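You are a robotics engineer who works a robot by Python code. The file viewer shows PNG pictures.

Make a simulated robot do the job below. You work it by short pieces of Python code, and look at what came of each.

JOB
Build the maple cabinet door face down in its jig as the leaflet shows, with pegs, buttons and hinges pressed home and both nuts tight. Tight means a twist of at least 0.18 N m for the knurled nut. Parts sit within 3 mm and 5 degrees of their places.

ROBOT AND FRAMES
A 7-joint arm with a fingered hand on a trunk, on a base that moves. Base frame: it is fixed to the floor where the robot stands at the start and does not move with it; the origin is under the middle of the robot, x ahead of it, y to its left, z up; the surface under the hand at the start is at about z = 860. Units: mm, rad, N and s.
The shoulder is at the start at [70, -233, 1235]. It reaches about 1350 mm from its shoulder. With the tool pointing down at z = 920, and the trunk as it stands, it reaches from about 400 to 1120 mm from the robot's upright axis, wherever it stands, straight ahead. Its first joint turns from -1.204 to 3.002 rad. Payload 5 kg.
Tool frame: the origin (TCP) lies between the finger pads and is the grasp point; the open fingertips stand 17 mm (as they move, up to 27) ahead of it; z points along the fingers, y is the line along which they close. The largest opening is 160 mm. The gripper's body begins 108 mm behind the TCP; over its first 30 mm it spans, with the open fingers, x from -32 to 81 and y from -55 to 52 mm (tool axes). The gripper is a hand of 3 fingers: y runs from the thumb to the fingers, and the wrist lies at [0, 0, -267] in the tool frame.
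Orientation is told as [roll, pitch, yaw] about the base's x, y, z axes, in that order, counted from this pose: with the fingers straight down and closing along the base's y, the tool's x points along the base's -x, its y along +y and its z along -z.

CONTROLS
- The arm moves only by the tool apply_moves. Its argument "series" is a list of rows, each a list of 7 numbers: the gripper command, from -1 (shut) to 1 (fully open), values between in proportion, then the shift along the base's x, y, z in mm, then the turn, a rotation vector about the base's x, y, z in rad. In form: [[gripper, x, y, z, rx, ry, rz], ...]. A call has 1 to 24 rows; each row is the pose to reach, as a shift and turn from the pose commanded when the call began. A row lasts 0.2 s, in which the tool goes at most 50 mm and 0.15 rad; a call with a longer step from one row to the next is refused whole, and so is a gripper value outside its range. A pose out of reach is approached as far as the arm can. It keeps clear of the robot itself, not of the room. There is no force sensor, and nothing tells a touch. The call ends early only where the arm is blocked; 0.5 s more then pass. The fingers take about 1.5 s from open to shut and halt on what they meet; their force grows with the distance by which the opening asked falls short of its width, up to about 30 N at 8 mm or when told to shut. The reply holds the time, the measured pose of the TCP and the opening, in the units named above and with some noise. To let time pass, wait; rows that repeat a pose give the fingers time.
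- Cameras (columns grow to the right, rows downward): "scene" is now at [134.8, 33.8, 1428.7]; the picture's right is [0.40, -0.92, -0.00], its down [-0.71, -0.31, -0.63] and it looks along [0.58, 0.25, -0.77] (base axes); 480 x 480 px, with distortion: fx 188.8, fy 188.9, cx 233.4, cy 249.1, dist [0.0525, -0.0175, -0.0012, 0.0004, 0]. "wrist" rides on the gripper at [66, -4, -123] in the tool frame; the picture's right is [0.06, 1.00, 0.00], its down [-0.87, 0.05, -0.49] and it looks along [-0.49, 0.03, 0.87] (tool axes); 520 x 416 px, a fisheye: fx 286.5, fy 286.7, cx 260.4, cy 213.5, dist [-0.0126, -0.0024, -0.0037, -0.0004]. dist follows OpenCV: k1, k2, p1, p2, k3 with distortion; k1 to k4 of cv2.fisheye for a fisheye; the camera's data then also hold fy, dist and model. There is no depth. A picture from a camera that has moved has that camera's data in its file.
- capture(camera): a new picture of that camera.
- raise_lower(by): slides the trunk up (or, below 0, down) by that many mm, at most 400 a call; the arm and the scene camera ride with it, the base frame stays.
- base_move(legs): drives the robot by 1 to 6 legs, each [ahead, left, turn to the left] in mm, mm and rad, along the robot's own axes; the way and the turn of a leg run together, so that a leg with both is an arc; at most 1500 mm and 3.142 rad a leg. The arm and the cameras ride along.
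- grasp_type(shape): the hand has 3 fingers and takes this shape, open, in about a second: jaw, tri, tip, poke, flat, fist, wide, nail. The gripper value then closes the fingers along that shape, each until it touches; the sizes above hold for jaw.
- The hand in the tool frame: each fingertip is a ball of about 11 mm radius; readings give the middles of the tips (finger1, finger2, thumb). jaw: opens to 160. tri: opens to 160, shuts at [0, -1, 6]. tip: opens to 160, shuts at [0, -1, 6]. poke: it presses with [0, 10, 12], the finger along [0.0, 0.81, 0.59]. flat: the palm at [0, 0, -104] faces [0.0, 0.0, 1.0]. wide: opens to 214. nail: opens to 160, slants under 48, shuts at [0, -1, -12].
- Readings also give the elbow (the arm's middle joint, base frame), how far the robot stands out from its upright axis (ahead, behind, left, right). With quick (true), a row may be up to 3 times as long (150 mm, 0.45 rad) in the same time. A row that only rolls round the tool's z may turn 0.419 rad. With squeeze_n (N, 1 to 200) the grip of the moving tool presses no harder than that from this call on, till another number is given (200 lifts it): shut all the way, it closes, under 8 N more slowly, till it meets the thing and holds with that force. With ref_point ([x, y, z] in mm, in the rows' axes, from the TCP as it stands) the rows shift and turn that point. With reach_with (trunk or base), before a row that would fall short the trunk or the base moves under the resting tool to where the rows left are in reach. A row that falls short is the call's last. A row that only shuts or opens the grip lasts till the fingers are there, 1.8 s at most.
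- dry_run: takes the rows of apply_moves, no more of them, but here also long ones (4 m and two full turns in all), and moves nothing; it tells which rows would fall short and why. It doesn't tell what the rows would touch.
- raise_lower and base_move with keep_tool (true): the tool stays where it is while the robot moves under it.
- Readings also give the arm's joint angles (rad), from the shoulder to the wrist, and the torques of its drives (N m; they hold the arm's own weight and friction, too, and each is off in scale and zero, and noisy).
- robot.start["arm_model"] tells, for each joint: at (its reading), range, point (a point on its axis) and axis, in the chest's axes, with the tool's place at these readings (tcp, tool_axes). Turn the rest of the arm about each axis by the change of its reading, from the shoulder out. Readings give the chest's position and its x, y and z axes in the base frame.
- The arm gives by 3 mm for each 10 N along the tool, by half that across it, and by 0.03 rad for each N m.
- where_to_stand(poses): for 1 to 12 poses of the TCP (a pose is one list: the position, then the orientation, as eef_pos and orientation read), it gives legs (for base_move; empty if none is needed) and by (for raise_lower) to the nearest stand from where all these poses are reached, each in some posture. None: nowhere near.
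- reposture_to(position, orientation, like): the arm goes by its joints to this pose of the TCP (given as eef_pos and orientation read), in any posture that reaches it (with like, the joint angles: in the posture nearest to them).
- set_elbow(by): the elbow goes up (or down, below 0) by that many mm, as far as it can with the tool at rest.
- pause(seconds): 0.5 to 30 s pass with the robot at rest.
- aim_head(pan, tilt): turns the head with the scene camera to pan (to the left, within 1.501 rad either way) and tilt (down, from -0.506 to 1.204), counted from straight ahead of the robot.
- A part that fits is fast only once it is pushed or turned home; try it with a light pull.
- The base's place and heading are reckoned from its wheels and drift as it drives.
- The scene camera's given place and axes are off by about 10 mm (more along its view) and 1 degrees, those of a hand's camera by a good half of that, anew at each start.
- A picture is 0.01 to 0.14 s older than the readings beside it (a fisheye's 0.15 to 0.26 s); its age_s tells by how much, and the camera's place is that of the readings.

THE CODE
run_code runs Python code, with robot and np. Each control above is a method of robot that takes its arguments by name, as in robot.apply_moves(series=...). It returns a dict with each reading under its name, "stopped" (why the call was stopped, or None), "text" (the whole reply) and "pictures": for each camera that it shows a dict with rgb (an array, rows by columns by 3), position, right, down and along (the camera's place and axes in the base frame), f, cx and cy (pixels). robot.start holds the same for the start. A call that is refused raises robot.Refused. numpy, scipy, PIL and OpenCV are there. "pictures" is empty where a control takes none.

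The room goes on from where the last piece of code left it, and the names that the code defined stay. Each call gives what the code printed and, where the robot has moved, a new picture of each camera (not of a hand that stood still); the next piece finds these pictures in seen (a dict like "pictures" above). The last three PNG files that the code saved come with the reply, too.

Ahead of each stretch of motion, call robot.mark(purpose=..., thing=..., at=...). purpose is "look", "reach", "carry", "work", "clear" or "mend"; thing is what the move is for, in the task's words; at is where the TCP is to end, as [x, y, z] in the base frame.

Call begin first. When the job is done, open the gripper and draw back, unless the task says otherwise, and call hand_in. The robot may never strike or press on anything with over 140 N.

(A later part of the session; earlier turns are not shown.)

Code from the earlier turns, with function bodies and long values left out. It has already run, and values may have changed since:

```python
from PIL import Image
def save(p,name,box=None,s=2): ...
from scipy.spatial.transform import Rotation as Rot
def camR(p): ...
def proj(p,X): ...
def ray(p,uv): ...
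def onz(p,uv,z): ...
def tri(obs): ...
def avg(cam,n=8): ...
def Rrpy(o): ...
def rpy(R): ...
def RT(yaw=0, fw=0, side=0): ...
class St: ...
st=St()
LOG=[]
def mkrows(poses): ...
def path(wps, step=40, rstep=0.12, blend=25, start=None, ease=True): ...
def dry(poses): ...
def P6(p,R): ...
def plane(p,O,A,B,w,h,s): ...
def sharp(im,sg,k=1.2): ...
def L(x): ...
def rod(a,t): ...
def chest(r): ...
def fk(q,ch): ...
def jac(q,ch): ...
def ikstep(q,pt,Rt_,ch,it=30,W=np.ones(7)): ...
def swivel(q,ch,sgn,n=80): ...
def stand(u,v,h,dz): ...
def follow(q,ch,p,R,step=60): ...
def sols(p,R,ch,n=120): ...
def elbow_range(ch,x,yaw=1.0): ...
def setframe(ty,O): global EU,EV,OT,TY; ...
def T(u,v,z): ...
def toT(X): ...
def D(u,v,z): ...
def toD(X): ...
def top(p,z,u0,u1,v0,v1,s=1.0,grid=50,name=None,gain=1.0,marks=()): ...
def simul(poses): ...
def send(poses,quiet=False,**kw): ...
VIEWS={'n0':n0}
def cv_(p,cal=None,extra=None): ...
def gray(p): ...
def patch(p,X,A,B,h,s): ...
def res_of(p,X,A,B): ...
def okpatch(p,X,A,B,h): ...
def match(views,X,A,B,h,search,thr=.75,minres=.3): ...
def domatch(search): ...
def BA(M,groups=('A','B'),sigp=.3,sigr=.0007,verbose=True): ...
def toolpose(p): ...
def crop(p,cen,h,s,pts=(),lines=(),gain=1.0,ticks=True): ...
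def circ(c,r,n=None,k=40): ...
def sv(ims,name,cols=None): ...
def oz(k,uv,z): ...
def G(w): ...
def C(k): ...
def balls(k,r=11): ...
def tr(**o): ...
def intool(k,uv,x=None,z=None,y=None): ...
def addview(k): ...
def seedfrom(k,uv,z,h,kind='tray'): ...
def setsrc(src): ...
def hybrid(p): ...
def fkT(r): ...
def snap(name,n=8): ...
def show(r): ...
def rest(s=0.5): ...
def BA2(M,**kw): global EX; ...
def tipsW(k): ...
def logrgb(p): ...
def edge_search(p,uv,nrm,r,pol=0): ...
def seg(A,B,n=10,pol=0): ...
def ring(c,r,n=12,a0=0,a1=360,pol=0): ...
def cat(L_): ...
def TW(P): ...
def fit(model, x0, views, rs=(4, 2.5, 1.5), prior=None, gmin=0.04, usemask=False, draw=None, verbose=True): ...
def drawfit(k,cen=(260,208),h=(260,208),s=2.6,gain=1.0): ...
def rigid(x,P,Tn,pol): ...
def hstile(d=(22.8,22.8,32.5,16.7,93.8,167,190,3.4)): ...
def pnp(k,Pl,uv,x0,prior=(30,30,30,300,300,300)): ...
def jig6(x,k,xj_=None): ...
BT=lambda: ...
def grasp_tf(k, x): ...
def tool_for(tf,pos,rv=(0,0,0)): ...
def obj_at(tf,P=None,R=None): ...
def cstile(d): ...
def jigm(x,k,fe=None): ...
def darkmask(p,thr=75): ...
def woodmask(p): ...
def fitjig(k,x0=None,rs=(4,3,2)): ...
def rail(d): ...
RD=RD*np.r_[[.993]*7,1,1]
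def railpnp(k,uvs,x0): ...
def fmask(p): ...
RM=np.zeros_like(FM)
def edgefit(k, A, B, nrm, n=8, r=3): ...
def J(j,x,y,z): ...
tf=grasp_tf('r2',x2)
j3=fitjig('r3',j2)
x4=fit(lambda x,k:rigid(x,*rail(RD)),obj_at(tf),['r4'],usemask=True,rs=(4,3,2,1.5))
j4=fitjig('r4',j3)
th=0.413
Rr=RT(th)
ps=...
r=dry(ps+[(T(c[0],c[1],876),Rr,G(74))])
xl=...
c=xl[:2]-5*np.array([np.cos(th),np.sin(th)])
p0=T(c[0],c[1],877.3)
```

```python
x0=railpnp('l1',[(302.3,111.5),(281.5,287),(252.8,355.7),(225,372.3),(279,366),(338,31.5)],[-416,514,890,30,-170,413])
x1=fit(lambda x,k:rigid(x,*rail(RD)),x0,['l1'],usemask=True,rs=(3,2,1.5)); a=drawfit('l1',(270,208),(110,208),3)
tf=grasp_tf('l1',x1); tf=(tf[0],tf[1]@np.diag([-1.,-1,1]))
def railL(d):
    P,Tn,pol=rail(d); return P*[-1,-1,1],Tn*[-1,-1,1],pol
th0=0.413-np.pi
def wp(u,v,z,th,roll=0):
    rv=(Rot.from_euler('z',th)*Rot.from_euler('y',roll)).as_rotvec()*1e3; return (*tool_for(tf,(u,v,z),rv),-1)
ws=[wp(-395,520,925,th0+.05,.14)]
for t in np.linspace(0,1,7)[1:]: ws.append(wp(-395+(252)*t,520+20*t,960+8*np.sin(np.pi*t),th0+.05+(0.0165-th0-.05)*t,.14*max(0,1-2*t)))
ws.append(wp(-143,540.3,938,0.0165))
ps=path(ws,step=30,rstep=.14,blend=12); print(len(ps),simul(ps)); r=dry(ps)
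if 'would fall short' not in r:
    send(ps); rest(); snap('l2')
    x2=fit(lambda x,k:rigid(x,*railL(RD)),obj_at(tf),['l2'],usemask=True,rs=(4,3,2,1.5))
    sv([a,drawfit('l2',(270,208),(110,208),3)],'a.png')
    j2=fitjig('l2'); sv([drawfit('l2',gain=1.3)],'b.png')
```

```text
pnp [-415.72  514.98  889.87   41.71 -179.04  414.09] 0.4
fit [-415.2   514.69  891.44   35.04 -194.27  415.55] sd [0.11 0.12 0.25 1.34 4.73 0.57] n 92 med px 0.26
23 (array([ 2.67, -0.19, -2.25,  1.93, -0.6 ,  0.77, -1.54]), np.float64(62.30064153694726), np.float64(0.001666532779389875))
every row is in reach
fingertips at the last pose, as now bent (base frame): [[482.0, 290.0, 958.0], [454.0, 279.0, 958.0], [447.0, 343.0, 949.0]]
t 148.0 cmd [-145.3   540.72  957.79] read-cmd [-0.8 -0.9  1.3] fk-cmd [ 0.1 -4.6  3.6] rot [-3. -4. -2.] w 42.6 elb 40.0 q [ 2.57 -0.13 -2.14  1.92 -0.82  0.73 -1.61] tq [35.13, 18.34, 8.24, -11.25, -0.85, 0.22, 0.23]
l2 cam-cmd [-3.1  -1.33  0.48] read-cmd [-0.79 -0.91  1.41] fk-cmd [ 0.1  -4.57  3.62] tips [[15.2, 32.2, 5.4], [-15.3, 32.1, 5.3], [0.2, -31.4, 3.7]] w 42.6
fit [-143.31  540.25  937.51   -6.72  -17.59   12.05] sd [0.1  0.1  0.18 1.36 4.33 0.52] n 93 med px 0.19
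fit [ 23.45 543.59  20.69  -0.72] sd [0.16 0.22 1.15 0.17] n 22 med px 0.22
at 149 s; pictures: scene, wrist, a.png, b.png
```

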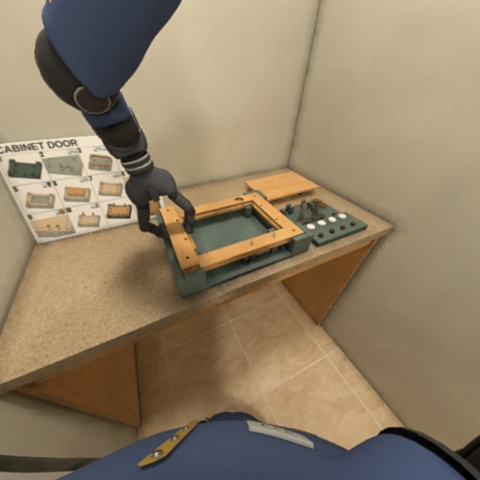

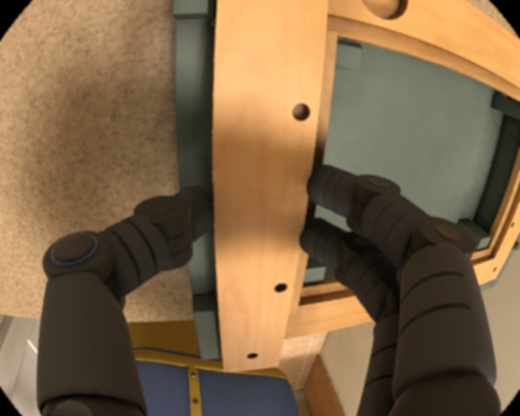

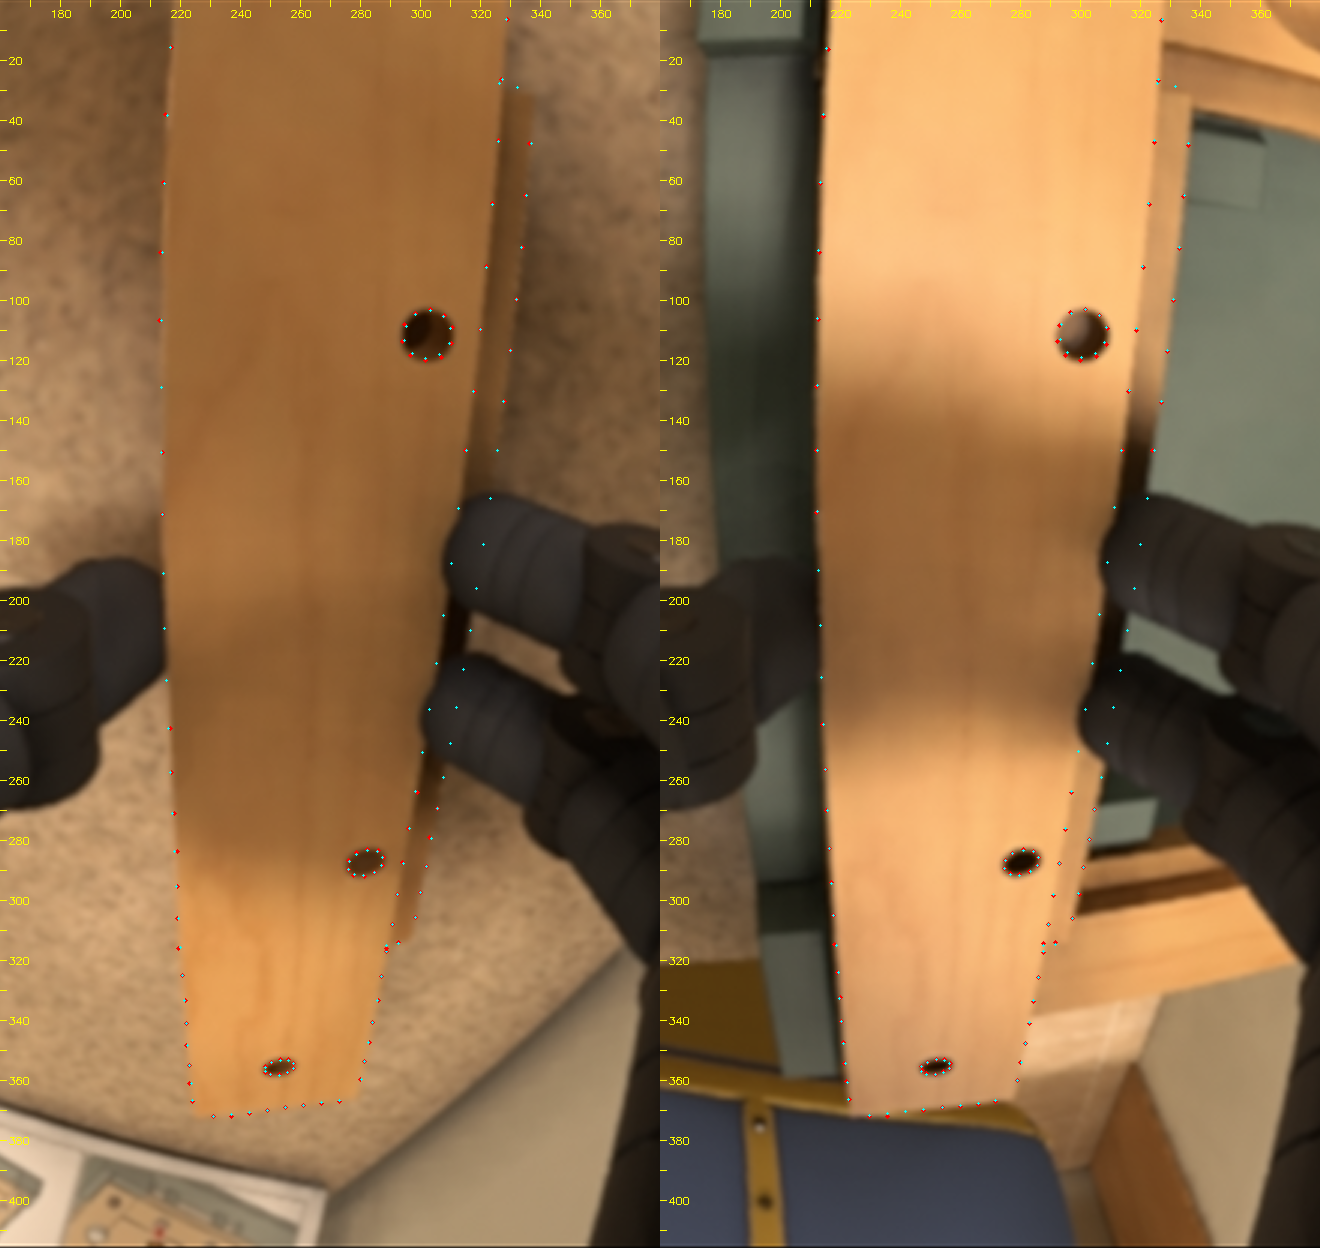

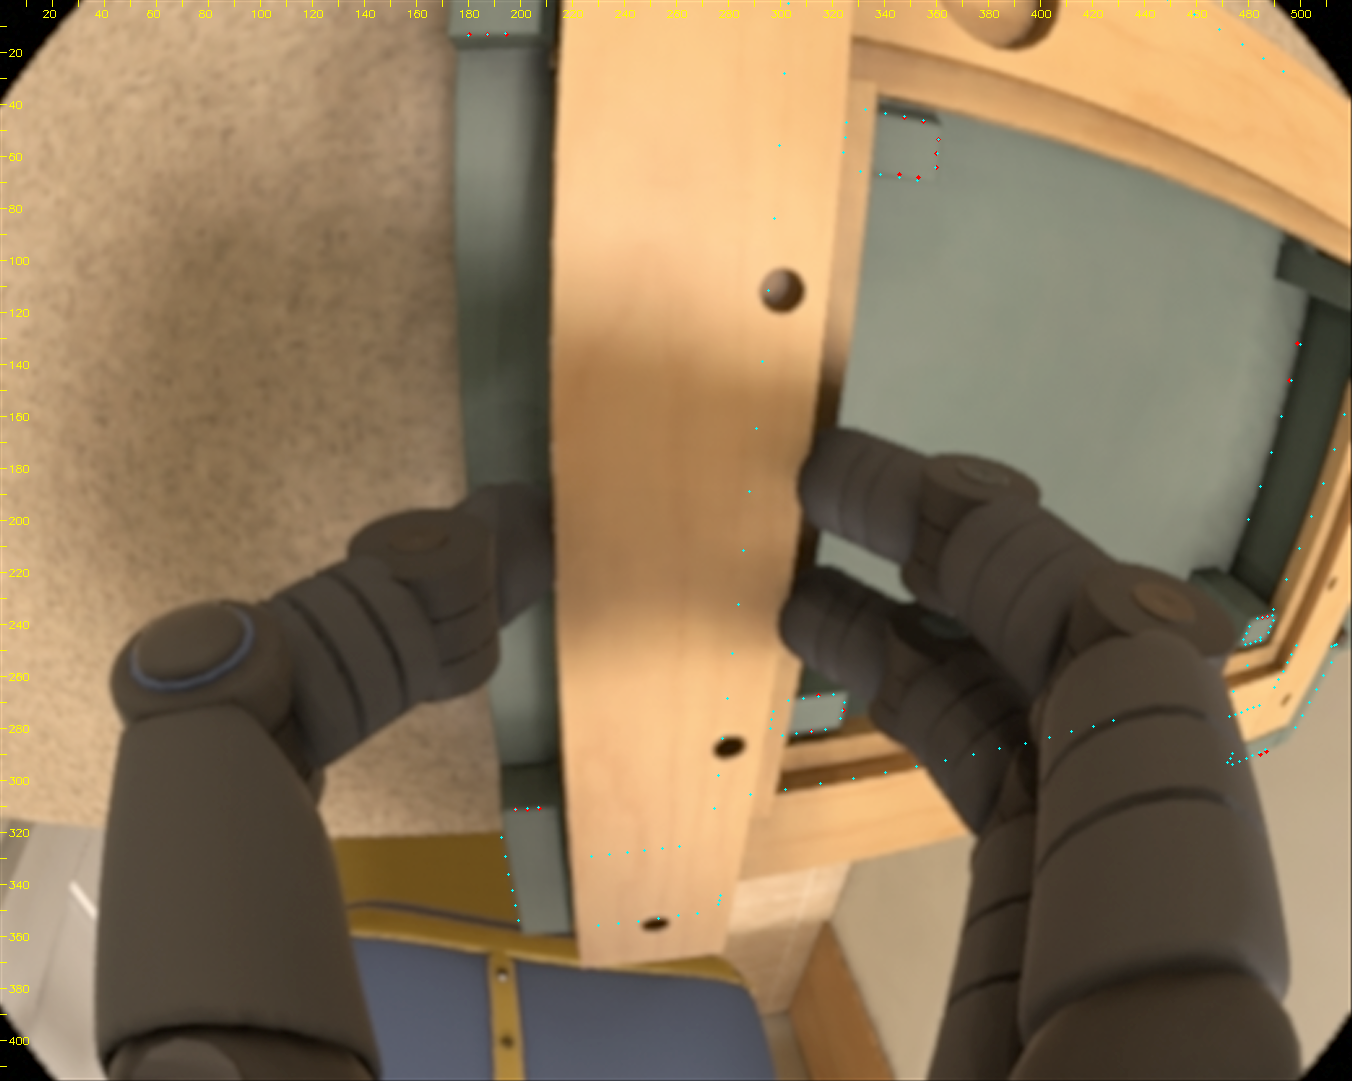

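```python
def local(x,k):
    S=[seg((-210,-90,913.2),(-210,-25,913.2),8),seg((-210,15,913.2),(-210,90,913.2),10),seg((-210,-160,931.9),(-210,-100,931.9),6),seg((-208,95.1,931.9),(-196,95.1,931.9),3),seg((-208,-95.1,931.9),(-196,-95.1,931.9),3),
       seg((-122,90,923.2),(40,90,923.2),14),seg((-135,100,933.2),(40,100,933.2),14),seg((-125,-100,933.2),(-95,-100,933.2),5),seg((-125,-90,923.2),(-100,-90,923.2),4)]
    P,Tn,pol=rigid([x[0],x[1],x[3],0,0,x[2]],*cat(S)); return P,Tn,pol
jl=fit(local,j2,['l2'],rs=(3,2,1.5),prior=[3,3,6,1]); sv([drawfit('l2',gain=1.3)],'b.png')
c=J(jl,-167.2,0,0); print(c)
```

```text
fit [ 25.11 543.17  16.88  -0.78] sd [0.09 0.09 0.79 0.12] n 61 med px 0.31
[-142.06  540.35   -0.78]
at 149 s; pictures: b.png
```

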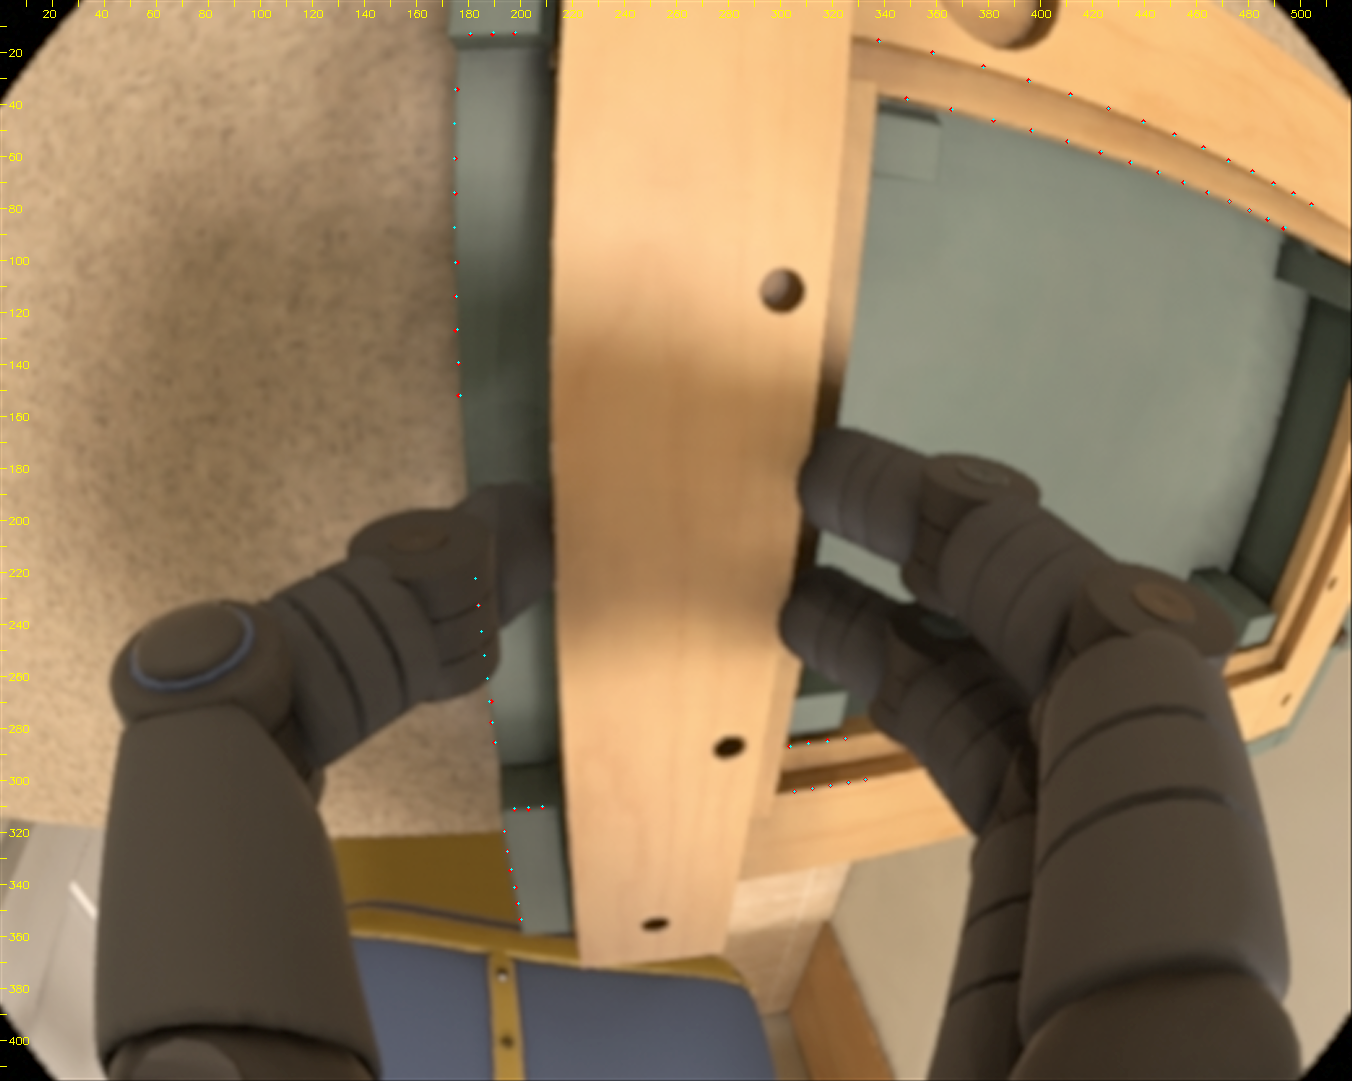

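```python
import inspect
print(toT(st.p), st.g)
print(x2, jl, c)
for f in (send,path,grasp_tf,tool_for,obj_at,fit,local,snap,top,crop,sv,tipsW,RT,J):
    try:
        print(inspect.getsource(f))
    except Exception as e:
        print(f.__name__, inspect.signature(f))
```

```text
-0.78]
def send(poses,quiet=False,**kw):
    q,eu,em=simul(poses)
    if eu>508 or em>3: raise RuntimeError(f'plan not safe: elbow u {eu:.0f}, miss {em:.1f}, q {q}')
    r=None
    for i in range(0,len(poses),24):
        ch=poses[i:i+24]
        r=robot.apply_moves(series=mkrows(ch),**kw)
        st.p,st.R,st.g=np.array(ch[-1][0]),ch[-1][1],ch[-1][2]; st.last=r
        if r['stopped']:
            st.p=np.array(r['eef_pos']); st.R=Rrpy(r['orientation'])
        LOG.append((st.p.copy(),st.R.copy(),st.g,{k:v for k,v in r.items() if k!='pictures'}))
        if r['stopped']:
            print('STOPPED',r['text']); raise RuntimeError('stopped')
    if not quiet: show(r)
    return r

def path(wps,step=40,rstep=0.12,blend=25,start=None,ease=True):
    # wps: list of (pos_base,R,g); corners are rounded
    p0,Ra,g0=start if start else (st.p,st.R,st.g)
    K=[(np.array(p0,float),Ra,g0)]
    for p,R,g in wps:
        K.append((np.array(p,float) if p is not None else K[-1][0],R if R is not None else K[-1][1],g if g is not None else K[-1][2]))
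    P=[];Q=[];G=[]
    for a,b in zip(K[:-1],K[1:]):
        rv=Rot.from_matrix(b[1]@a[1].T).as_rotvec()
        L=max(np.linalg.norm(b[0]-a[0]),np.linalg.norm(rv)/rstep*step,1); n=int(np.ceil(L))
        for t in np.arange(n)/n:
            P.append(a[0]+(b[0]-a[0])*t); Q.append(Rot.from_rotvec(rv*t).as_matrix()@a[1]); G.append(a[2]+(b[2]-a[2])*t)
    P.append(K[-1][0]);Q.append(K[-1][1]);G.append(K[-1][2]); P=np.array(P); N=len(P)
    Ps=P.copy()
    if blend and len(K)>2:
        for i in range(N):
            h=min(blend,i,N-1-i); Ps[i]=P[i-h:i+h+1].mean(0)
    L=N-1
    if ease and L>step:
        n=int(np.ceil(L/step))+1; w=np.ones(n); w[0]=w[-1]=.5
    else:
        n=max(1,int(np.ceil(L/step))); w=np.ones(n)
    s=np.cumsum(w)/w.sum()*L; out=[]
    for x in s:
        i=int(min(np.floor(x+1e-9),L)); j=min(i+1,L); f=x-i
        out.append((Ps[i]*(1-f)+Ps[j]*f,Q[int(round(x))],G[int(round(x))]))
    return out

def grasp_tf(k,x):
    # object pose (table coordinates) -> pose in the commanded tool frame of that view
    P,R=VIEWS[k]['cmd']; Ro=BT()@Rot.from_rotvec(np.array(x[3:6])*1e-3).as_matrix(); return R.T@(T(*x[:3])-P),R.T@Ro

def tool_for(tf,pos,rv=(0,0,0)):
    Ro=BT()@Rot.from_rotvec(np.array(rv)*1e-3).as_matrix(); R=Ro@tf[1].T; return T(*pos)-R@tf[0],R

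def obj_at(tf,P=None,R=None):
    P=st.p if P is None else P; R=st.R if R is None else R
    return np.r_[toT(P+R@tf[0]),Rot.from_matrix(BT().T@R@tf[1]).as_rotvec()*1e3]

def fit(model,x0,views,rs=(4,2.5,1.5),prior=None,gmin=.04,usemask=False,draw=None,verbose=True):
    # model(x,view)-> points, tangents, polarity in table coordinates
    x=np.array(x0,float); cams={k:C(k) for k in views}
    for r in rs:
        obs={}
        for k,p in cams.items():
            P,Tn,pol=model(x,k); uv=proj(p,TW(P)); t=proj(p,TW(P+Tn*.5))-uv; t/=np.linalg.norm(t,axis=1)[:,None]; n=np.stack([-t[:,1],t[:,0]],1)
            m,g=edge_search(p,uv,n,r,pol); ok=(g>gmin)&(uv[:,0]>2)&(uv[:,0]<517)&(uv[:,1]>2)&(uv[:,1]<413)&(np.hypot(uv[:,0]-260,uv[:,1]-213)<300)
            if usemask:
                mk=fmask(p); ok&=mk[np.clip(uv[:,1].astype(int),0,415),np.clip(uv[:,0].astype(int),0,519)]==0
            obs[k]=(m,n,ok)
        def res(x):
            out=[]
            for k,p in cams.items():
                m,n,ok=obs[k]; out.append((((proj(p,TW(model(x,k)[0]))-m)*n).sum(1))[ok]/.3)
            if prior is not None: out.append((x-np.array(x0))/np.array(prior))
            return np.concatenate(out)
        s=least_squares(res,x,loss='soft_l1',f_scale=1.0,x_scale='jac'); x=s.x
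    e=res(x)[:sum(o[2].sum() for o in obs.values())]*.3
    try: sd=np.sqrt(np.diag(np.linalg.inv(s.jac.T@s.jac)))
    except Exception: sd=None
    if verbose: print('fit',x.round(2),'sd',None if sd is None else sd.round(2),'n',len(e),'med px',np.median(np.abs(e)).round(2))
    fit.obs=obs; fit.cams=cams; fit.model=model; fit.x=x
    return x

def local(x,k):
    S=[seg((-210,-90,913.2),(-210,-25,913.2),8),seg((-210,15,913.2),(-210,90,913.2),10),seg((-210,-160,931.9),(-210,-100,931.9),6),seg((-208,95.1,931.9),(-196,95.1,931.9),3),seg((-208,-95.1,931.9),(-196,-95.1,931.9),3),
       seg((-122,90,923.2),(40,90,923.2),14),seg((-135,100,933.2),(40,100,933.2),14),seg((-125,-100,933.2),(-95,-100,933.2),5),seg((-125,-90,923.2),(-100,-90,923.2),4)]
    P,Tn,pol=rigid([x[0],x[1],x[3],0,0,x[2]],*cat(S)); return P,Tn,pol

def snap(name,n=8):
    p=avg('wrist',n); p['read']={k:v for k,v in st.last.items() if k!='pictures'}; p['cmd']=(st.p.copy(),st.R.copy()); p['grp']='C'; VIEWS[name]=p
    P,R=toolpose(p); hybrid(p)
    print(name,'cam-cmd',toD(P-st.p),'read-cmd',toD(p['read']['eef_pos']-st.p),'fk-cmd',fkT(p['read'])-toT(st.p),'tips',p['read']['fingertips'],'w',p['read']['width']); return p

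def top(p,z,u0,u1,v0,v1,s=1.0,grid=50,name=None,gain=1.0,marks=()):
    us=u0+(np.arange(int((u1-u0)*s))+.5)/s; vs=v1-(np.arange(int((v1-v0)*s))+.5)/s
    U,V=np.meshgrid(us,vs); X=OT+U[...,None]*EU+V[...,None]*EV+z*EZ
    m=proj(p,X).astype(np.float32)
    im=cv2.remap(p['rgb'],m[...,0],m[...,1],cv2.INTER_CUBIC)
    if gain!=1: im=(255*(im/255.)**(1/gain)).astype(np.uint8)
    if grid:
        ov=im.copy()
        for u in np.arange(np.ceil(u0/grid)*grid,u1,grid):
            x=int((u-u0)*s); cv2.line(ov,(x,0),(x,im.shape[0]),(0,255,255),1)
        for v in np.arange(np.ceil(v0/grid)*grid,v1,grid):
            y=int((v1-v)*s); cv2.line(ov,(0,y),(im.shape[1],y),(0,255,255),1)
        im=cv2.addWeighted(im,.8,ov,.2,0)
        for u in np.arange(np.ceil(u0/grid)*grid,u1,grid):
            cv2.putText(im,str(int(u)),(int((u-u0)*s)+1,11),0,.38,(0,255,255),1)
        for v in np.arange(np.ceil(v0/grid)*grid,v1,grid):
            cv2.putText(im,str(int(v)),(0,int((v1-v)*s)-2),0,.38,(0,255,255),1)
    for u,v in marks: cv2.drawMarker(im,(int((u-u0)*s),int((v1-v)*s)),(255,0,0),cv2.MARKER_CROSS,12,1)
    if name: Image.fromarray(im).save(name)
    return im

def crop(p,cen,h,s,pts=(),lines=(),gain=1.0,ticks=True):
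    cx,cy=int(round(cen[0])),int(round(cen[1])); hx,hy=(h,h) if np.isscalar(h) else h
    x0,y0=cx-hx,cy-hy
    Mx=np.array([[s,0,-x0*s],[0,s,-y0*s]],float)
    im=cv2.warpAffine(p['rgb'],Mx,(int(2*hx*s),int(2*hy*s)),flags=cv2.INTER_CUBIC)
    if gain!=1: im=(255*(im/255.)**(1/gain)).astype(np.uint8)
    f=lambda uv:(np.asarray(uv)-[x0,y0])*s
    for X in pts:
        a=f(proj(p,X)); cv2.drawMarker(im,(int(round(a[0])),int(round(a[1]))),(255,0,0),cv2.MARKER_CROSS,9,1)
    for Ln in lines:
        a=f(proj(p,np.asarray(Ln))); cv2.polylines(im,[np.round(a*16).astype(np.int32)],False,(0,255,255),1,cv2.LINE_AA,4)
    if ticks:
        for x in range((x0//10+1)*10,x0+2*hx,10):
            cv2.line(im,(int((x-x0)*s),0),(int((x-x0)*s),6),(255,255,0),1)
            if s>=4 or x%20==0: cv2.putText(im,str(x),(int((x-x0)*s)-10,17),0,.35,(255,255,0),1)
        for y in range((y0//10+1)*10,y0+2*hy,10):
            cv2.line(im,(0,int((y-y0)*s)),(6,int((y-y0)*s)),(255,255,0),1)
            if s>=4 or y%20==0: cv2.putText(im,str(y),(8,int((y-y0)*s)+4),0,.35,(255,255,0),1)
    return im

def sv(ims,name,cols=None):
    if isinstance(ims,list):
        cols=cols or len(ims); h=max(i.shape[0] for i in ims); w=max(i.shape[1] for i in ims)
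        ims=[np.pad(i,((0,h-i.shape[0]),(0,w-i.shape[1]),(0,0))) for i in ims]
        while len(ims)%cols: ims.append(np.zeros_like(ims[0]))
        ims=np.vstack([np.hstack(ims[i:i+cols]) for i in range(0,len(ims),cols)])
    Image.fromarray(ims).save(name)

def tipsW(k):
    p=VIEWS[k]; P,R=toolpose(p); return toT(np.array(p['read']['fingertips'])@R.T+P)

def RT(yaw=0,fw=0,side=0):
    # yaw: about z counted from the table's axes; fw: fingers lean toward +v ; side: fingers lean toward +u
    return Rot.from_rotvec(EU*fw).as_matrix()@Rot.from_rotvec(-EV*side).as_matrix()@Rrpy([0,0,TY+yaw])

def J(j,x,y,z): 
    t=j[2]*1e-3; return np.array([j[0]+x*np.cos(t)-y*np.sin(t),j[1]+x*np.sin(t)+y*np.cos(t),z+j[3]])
at 149 s; pictures: none, as the robot has not moved
```

```python
print(toT(st.p), st.g, x2, jl, c)
tf=grasp_tf('l2',x2)
u0,v0=-142.5,540.35
ps=[(*tool_for(tf,(u0,v0,z),(0,0,17)),-1) for z in (934,928,924,921,918)]
for p in ps: print(toT(p[0]))
r=send(ps)
p=snap('l3')
x3=fit(lambda x,k: rigid(x,*railL(RD)),obj_at(tf),['l3'],usemask=True) if False else None
Image.fromarray(p['rgb']).resize((1040,832),Image.BICUBIC).save('a.png')
```

```text
[-145.3   540.72  957.79] -1 [-143.31  540.25  937.51   -6.72  -17.59   12.05] [ 25.11 543.17  16.88  -0.78] [-142.06  540.35   -0.78]
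[-144.14  540.68  954.31]
[-144.14  540.68  948.31]
[-144.14  540.68  944.31]
[-144.14  540.68  941.31]
[-144.14  540.68  938.31]
t 149.8 cmd [-144.14  540.68  938.31] read-cmd [-1.1 -0.5  2.8] fk-cmd [-0.1 -5.   4.5] rot [-5.  0.  1.] w 42.2 elb 51.0 q [ 2.54 -0.12 -2.14  1.94 -0.81  0.69 -1.6 ] tq [33.4, 16.22, 8.81, -9.54, -0.3, 0.03, 0.26]
l3 cam-cmd [-2.49 -1.4   2.91] read-cmd [-1.1  -0.53  2.79] fk-cmd [-0.08 -5.01  4.47] tips [[15.2, 32.2, 5.4], [-15.3, 32.1, 5.3], [-0.5, -32.0, 4.6]] w 42.2
at 150 s; pictures: scene, wrist, a.png
```

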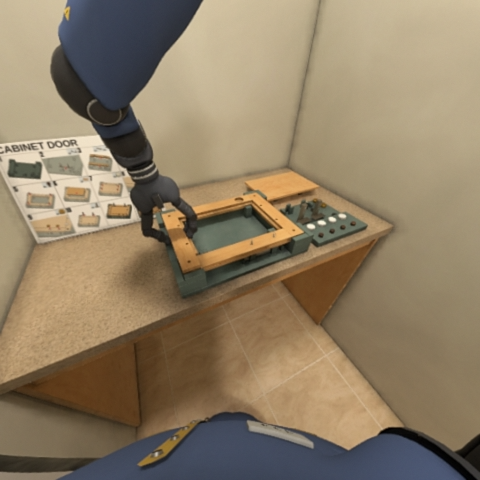

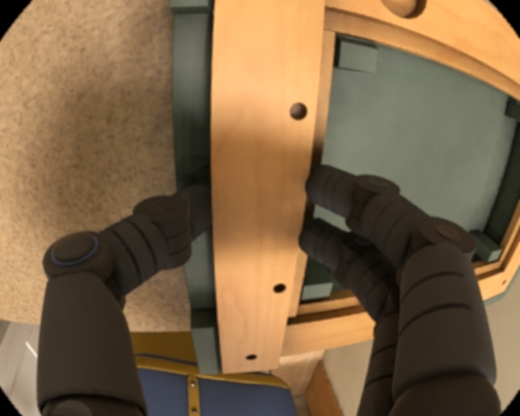

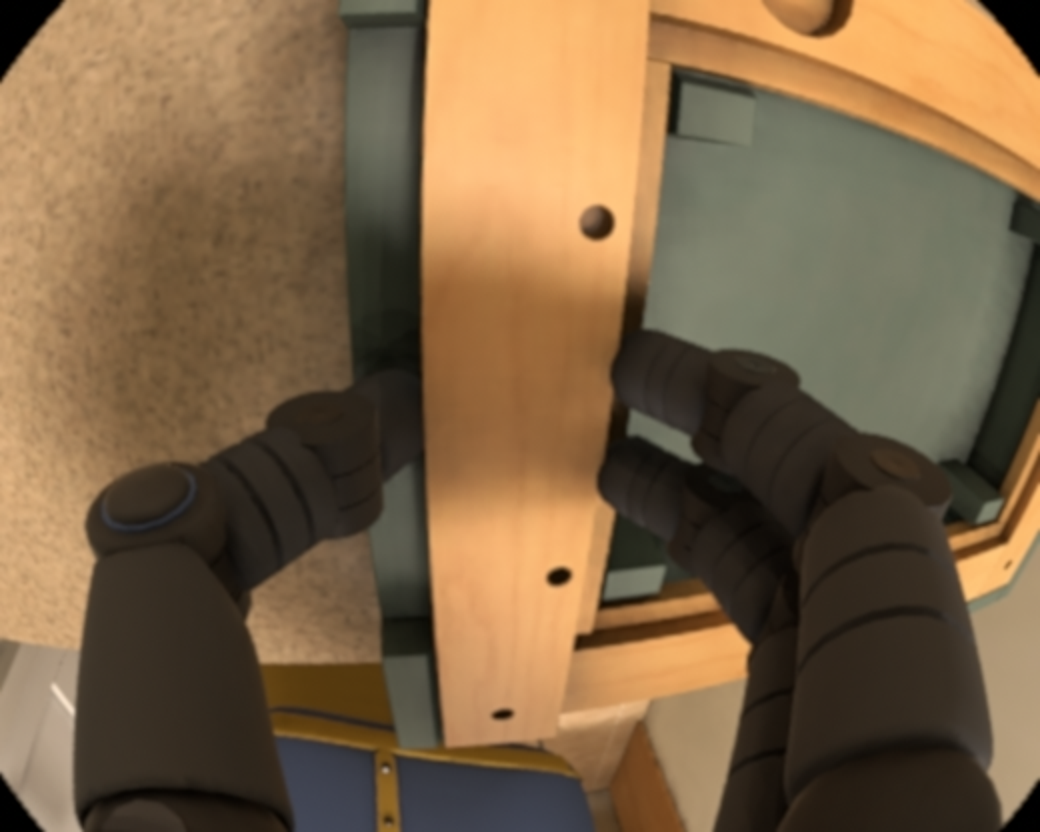

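```python
print(RD)
for k in ('l2',): print({kk:VIEWS[k][kk] for kk in VIEWS[k] if kk in ('only','ex')})
for e in LOG[-4:]: print(toT(e[0]), toD(np.array(e[3]['eef_pos'])-e[0]), e[3].get('joint_torques', e[3].keys()))
```

```text
[ 22.57  32.54  14.63  50.11 122.88 145.47  89.67   3.52   3.72]
{}
[-426.52  513.73  877.3 ] [ 1.37 -1.37  1.6 ] dict_keys(['stopped', 'text', 'clock', 'eef_pos', 'orientation', 'width', 'shape', 'fingertips', 'joint angles', 'joint torques', 'elbow', "joints allow a turn about the tool's z of", 'trunk travel left (down, up)', 'robot x, y, heading', 'stands out', 'chest position', 'chest axes', 'head pan, tilt'])
[-416.52  513.73  911.3 ] [ 0.62 -1.04  0.1 ] dict_keys(['stopped', 'text', 'clock', 'eef_pos', 'orientation', 'width', 'shape', 'fingertips', 'joint angles', 'joint torques', 'elbow', "joints allow a turn about the tool's z of", 'trunk travel left (down, up)', 'robot x, y, heading', 'stands out', 'chest position', 'chest axes', 'head pan, tilt'])
[-145.3   540.72  957.79] [-0.79 -0.91  1.31] dict_keys(['stopped', 'text', 'clock', 'eef_pos', 'orientation', 'width', 'shape', 'fingertips', 'joint angles', 'joint torques', 'elbow', "joints allow a turn about the tool's z of", 'trunk travel left (down, up)', 'robot x, y, heading', 'stands out', 'chest position', 'chest axes', 'head pan, tilt'])
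[-144.14  540.68  938.31] [-1.1  -0.53  2.79] dict_keys(['stopped', 'text', 'clock', 'eef_pos', 'orientation', 'width', 'shape', 'fingertips', 'joint angles', 'joint torques', 'elbow', "joints allow a turn about the tool's z of", 'trunk travel left (down, up)', 'robot x, y, heading', 'stands out', 'chest position', 'chest axes', 'head pan, tilt'])
at 150 s; pictures: none, as the robot has not moved
```

```python
for e in LOG[-3:]: print(e[3]['joint torques'])
x3=fit(lambda x,k: rigid(x,*railL(RD)),obj_at(tf),['l3'],usemask=True)
a=drawfit('l3',s=2.0)
print('pred',obj_at(tf))
j3=fit(local,jl,['l3'],usemask=True)
b=drawfit('l3',s=2.0)
sv([a,b],'a.png')
print(J(j3,-166.9,0,913.2))
```

```text
[36.86, 21.11, 16.41, -8.4, -0.1, 0.3, 0.15]
[35.13, 18.34, 8.24, -11.25, -0.85, 0.22, 0.23]
[33.4, 16.22, 8.81, -9.54, -0.3, 0.03, 0.26]
fit [-142.79  539.76  916.92  -16.99  -24.2    19.01] sd [0.1  0.16 0.18 1.31 4.41 0.47] n 94 med px 0.2
pred [-142.5   540.35  918.      0.     -0.     17.  ]
fit [ 25.14 543.15  13.62  -3.95] sd [0.08 0.08 0.7  0.11] n 61 med px 0.26
[-141.75  540.88  909.25]
at 150 s; pictures: none, as the robot has not moved
```

```python
p=C('l3')
a=crop(p,(290,335),(45,50),6,gain=1.2); b=crop(p,(330,30),(45,30),6,gain=1.2)
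c_=crop(p,(205,340),(45,50),6,gain=1.4)
sv([c_,a,b],'a.png')
x3=fit(lambda x,k: rigid(x,*railL(RD)),obj_at(tf),['l3'],usemask=True)
a=drawfit('l3',s=2.0)
j3=fit(local,jl,['l3'],usemask=True)
b=drawfit('l3',s=2.0)
sv([a,b],'b.png')
```

```text
fit [-142.79  539.76  916.92  -16.99  -24.2    19.01] sd [0.1  0.16 0.18 1.31 4.41 0.47] n 94 med px 0.2
fit [ 25.14 543.15  13.62  -3.95] sd [0.08 0.08 0.7  0.11] n 61 med px 0.26
at 150 s; pictures: a.png
```

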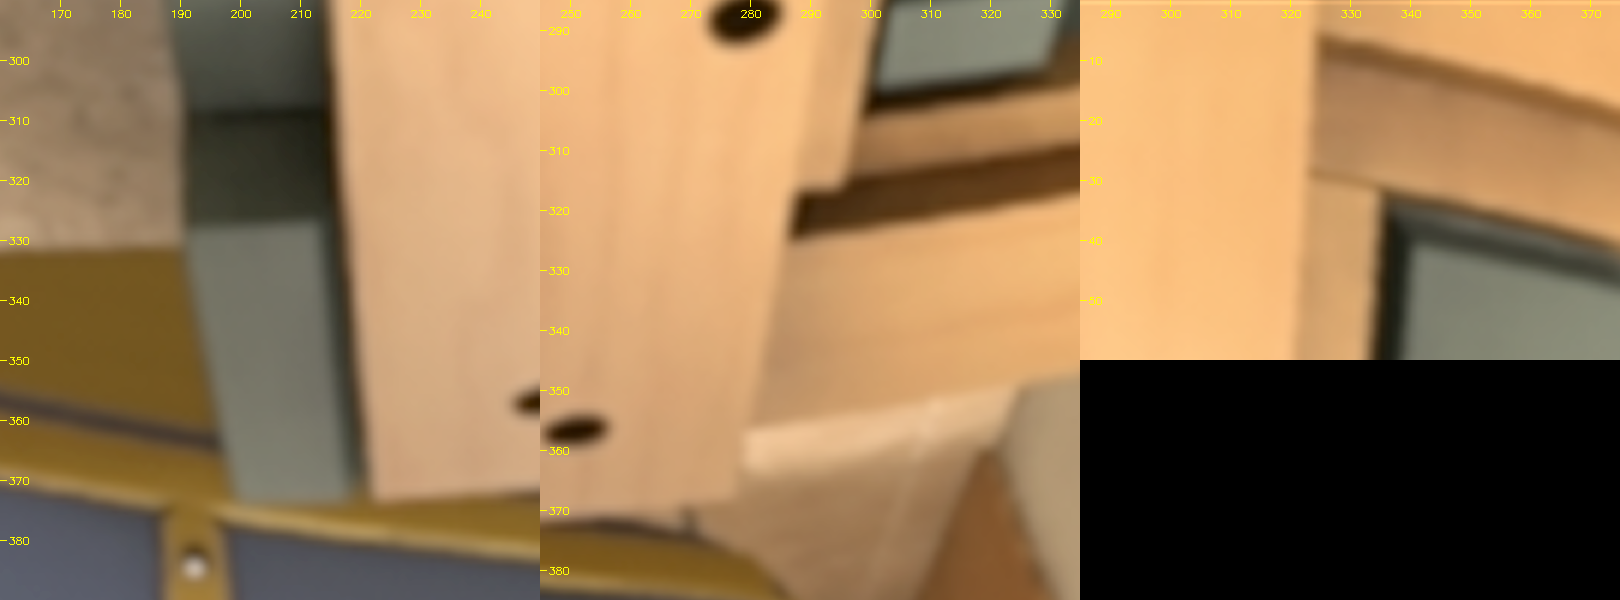

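```python
u0,v0=-141.9,541.7
ps=[(*tool_for(tf,(u0,v0,z),(0,0,15)),-1) for z in (920,920,918,916)]
r=send(ps)
p=snap('l4')
print('pred',obj_at(tf))
x4=fit(lambda x,k: rigid(x,*railL(RD)),obj_at(tf),['l4'],usemask=True)
a=drawfit('l4',s=1.5)
j4=fit(local,jl,['l4'],usemask=True)
b=drawfit('l4',s=1.5)
print(J(j4,-166.9,0,913.2))
sv([a,b],'b.png')
```

```text
t 150.8 cmd [-143.54  542.03  936.31] read-cmd [-0.7 -0.5  4.1] fk-cmd [ 0.  -4.5  4.9] rot [-5.  0.  3.] w 42.2 elb 51.0 q [ 2.54 -0.12 -2.14  1.93 -0.81  0.69 -1.61] tq [31.56, 15.2, 6.63, -9.69, -0.37, -0.99, 0.25]
l4 cam-cmd [-2.61 -1.16  3.44] read-cmd [-0.66 -0.45  4.09] fk-cmd [ 0.04 -4.5   4.88] tips [[15.5, 31.0, 5.7], [-15.3, 32.1, 5.3], [-0.5, -32.0, 4.6]] w 42.2
pred [-141.9  541.7  916.    -0.    -0.    15. ]
fit [-142.47  540.92  914.9   -36.09  -20.81   22.04] sd [0.1  0.15 0.17 1.22 4.44 0.45] n 93 med px 0.17
fit [ 24.8  543.58  15.4   -4.14] sd [0.08 0.08 0.73 0.11] n 62 med px 0.29
[-142.08  541.01  909.06]
at 151 s; pictures: scene, wrist, b.png
```

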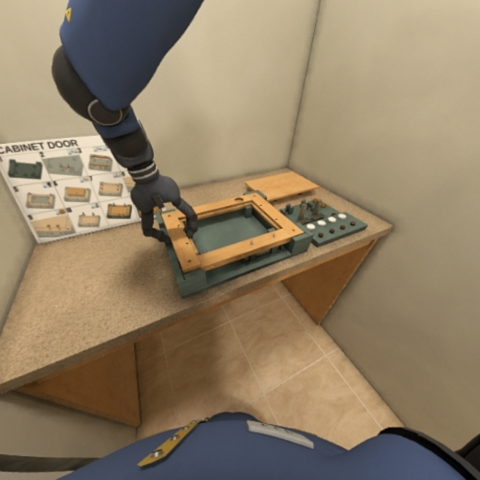

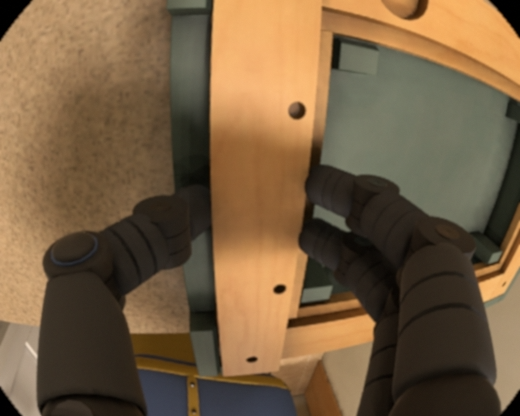

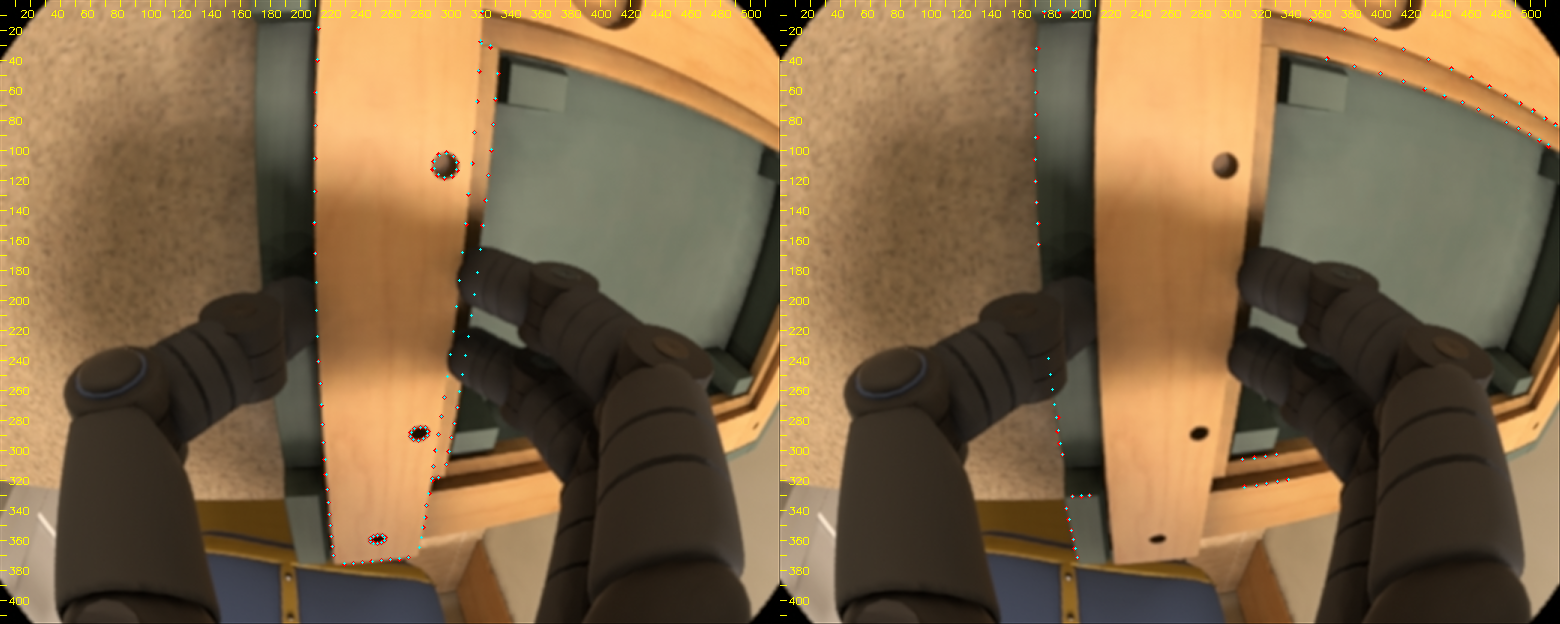

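```python
p=C('l4')
lines=[TW(np.array([J(j4,-189.6,y,931.9) for y in (-160,-95)])),TW(np.array([J(j4,-144.4,y,933.2) for y in (-145,-100)])),TW(np.array([J(j4,x,-145.4,933.2) for x in (-189,-100)]))]
a=crop(p,(255,340),(75,50),7,gain=1.4,lines=lines)
b=crop(p,(255,340),(75,50),7,gain=1.4)
sv([a,b],'a.png',cols=1)
def jc(k,uv,z,j):
    q=oz(k,uv,z+j[3])[:2]-j[:2]; t=j[2]*1e-3
    return np.array([q[0]*np.cos(t)+q[1]*np.sin(t),-q[0]*np.sin(t)+q[1]*np.cos(t)])
for uv in [(213,330),(218,375),(216,330),(221,375)]:
    print(uv,jc('l4',uv,931.9,j4))
a=crop(p,(200,15),(45,15),8,gain=1.4); sv(a,'b.png')
```

```text
(213, 330) [-193.29  -95.66]
(218, 375) [-193.22 -164.75]
(216, 330) [-191.18  -95.89]
(221, 375) [-190.58 -165.17]
at 151 s; pictures: a.png, b.png
```

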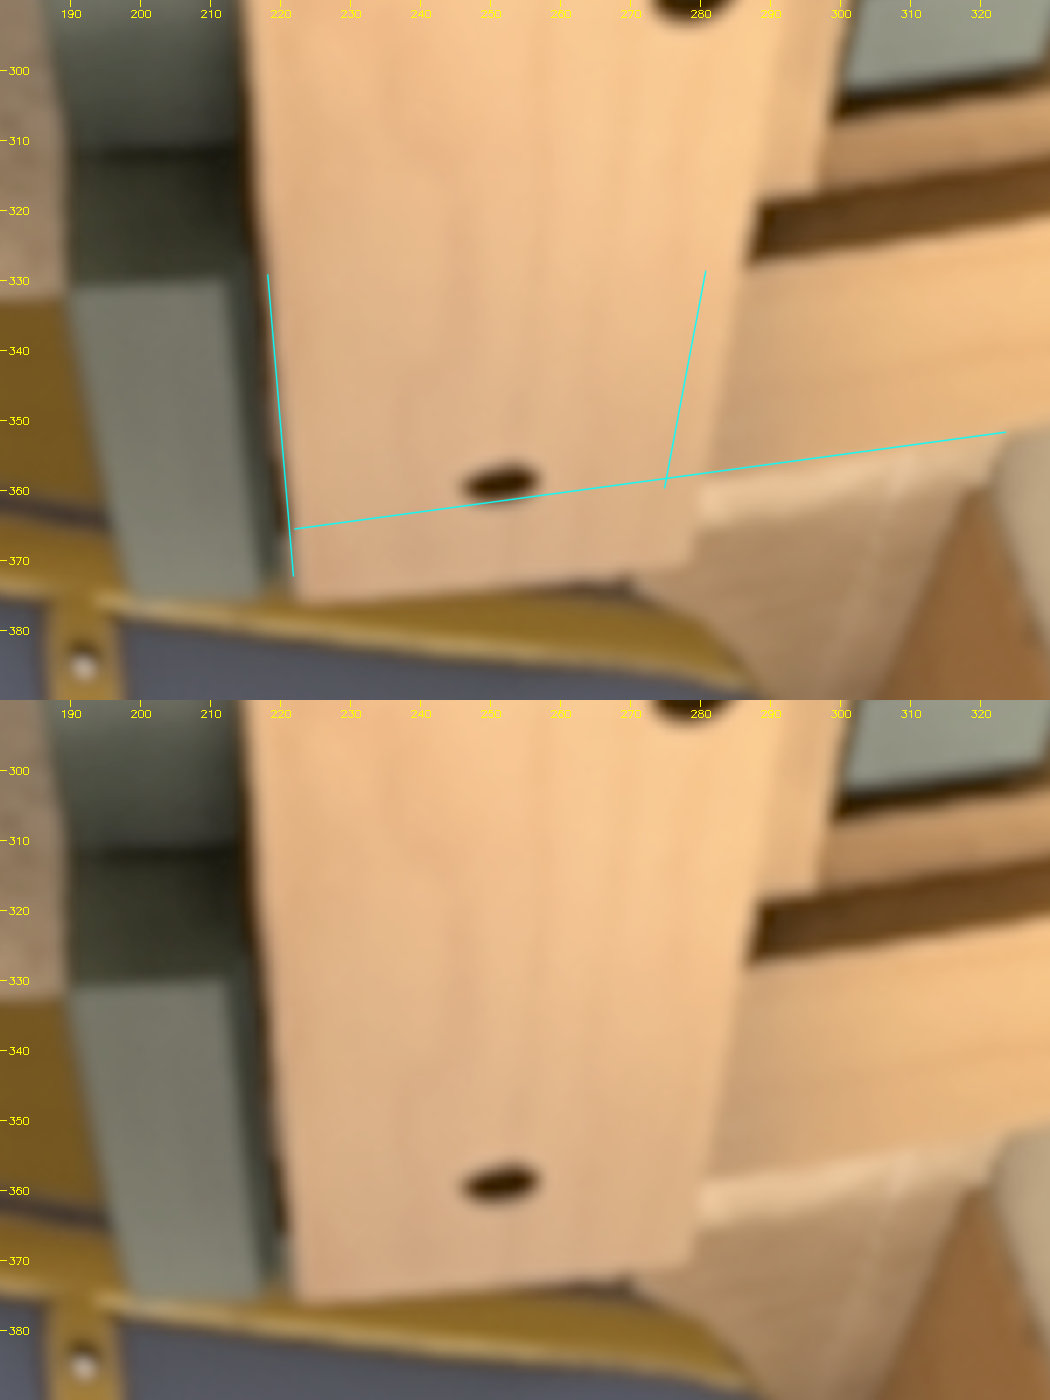

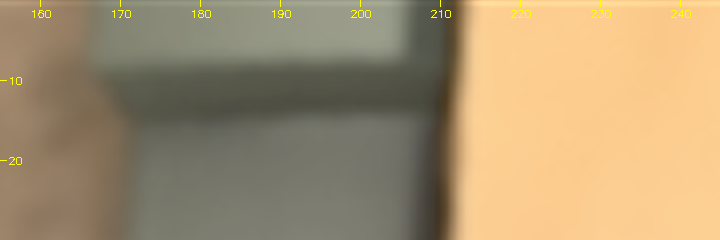

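```python
u0,v0=-143.7,541.6
ps=[(*tool_for(tf,(u0,v0,z),(0,0,13)),-1) for z in (919,918,916,914)]
r=send(ps)
p=snap('l5')
print('pred',obj_at(tf))
x5=fit(lambda x,k: rigid(x,*railL(RD)),obj_at(tf),['l5'],usemask=True,rs=(6,4,2.5,1.5))
a=drawfit('l5',s=1.5)
j5=fit(local,jl,['l5'],usemask=True)
b=drawfit('l5',s=1.5)
print(J(j5,-166.9,0,913.2))
sv([a,b],'b.png')
```

```text
t 151.9 cmd [-145.34  541.94  934.31] read-cmd [ 0.6 -0.4  5.9] fk-cmd [ 1.8 -4.   7.2] rot [-4.  0.  4.] w 42.6 elb 52.0 q [ 2.54 -0.12 -2.14  1.93 -0.81  0.68 -1.61] tq [29.37, 13.68, 6.96, -8.24, 0.12, -0.34, 0.26]
l5 cam-cmd [-1.24 -0.18  5.09] read-cmd [ 0.6  -0.37  5.89] fk-cmd [ 1.85 -3.99  7.16] tips [[15.0, 31.9, 6.5], [-15.3, 32.1, 5.3], [-0.5, -32.0, 4.6]] w 42.6
pred [-143.7  541.6  914.    -0.    -0.    13. ]
fit [-144.21  540.87  913.19  -37.76  -16.43   19.71] sd [0.09 0.14 0.16 1.2  4.26 0.43] n 95 med px 0.17
fit [ 24.49 542.01  16.27   1.51] sd [0.07 0.08 0.7  0.14] n 51 med px 0.29
[-142.39  539.3   914.71]
at 152 s; pictures: scene, wrist, b.png
```

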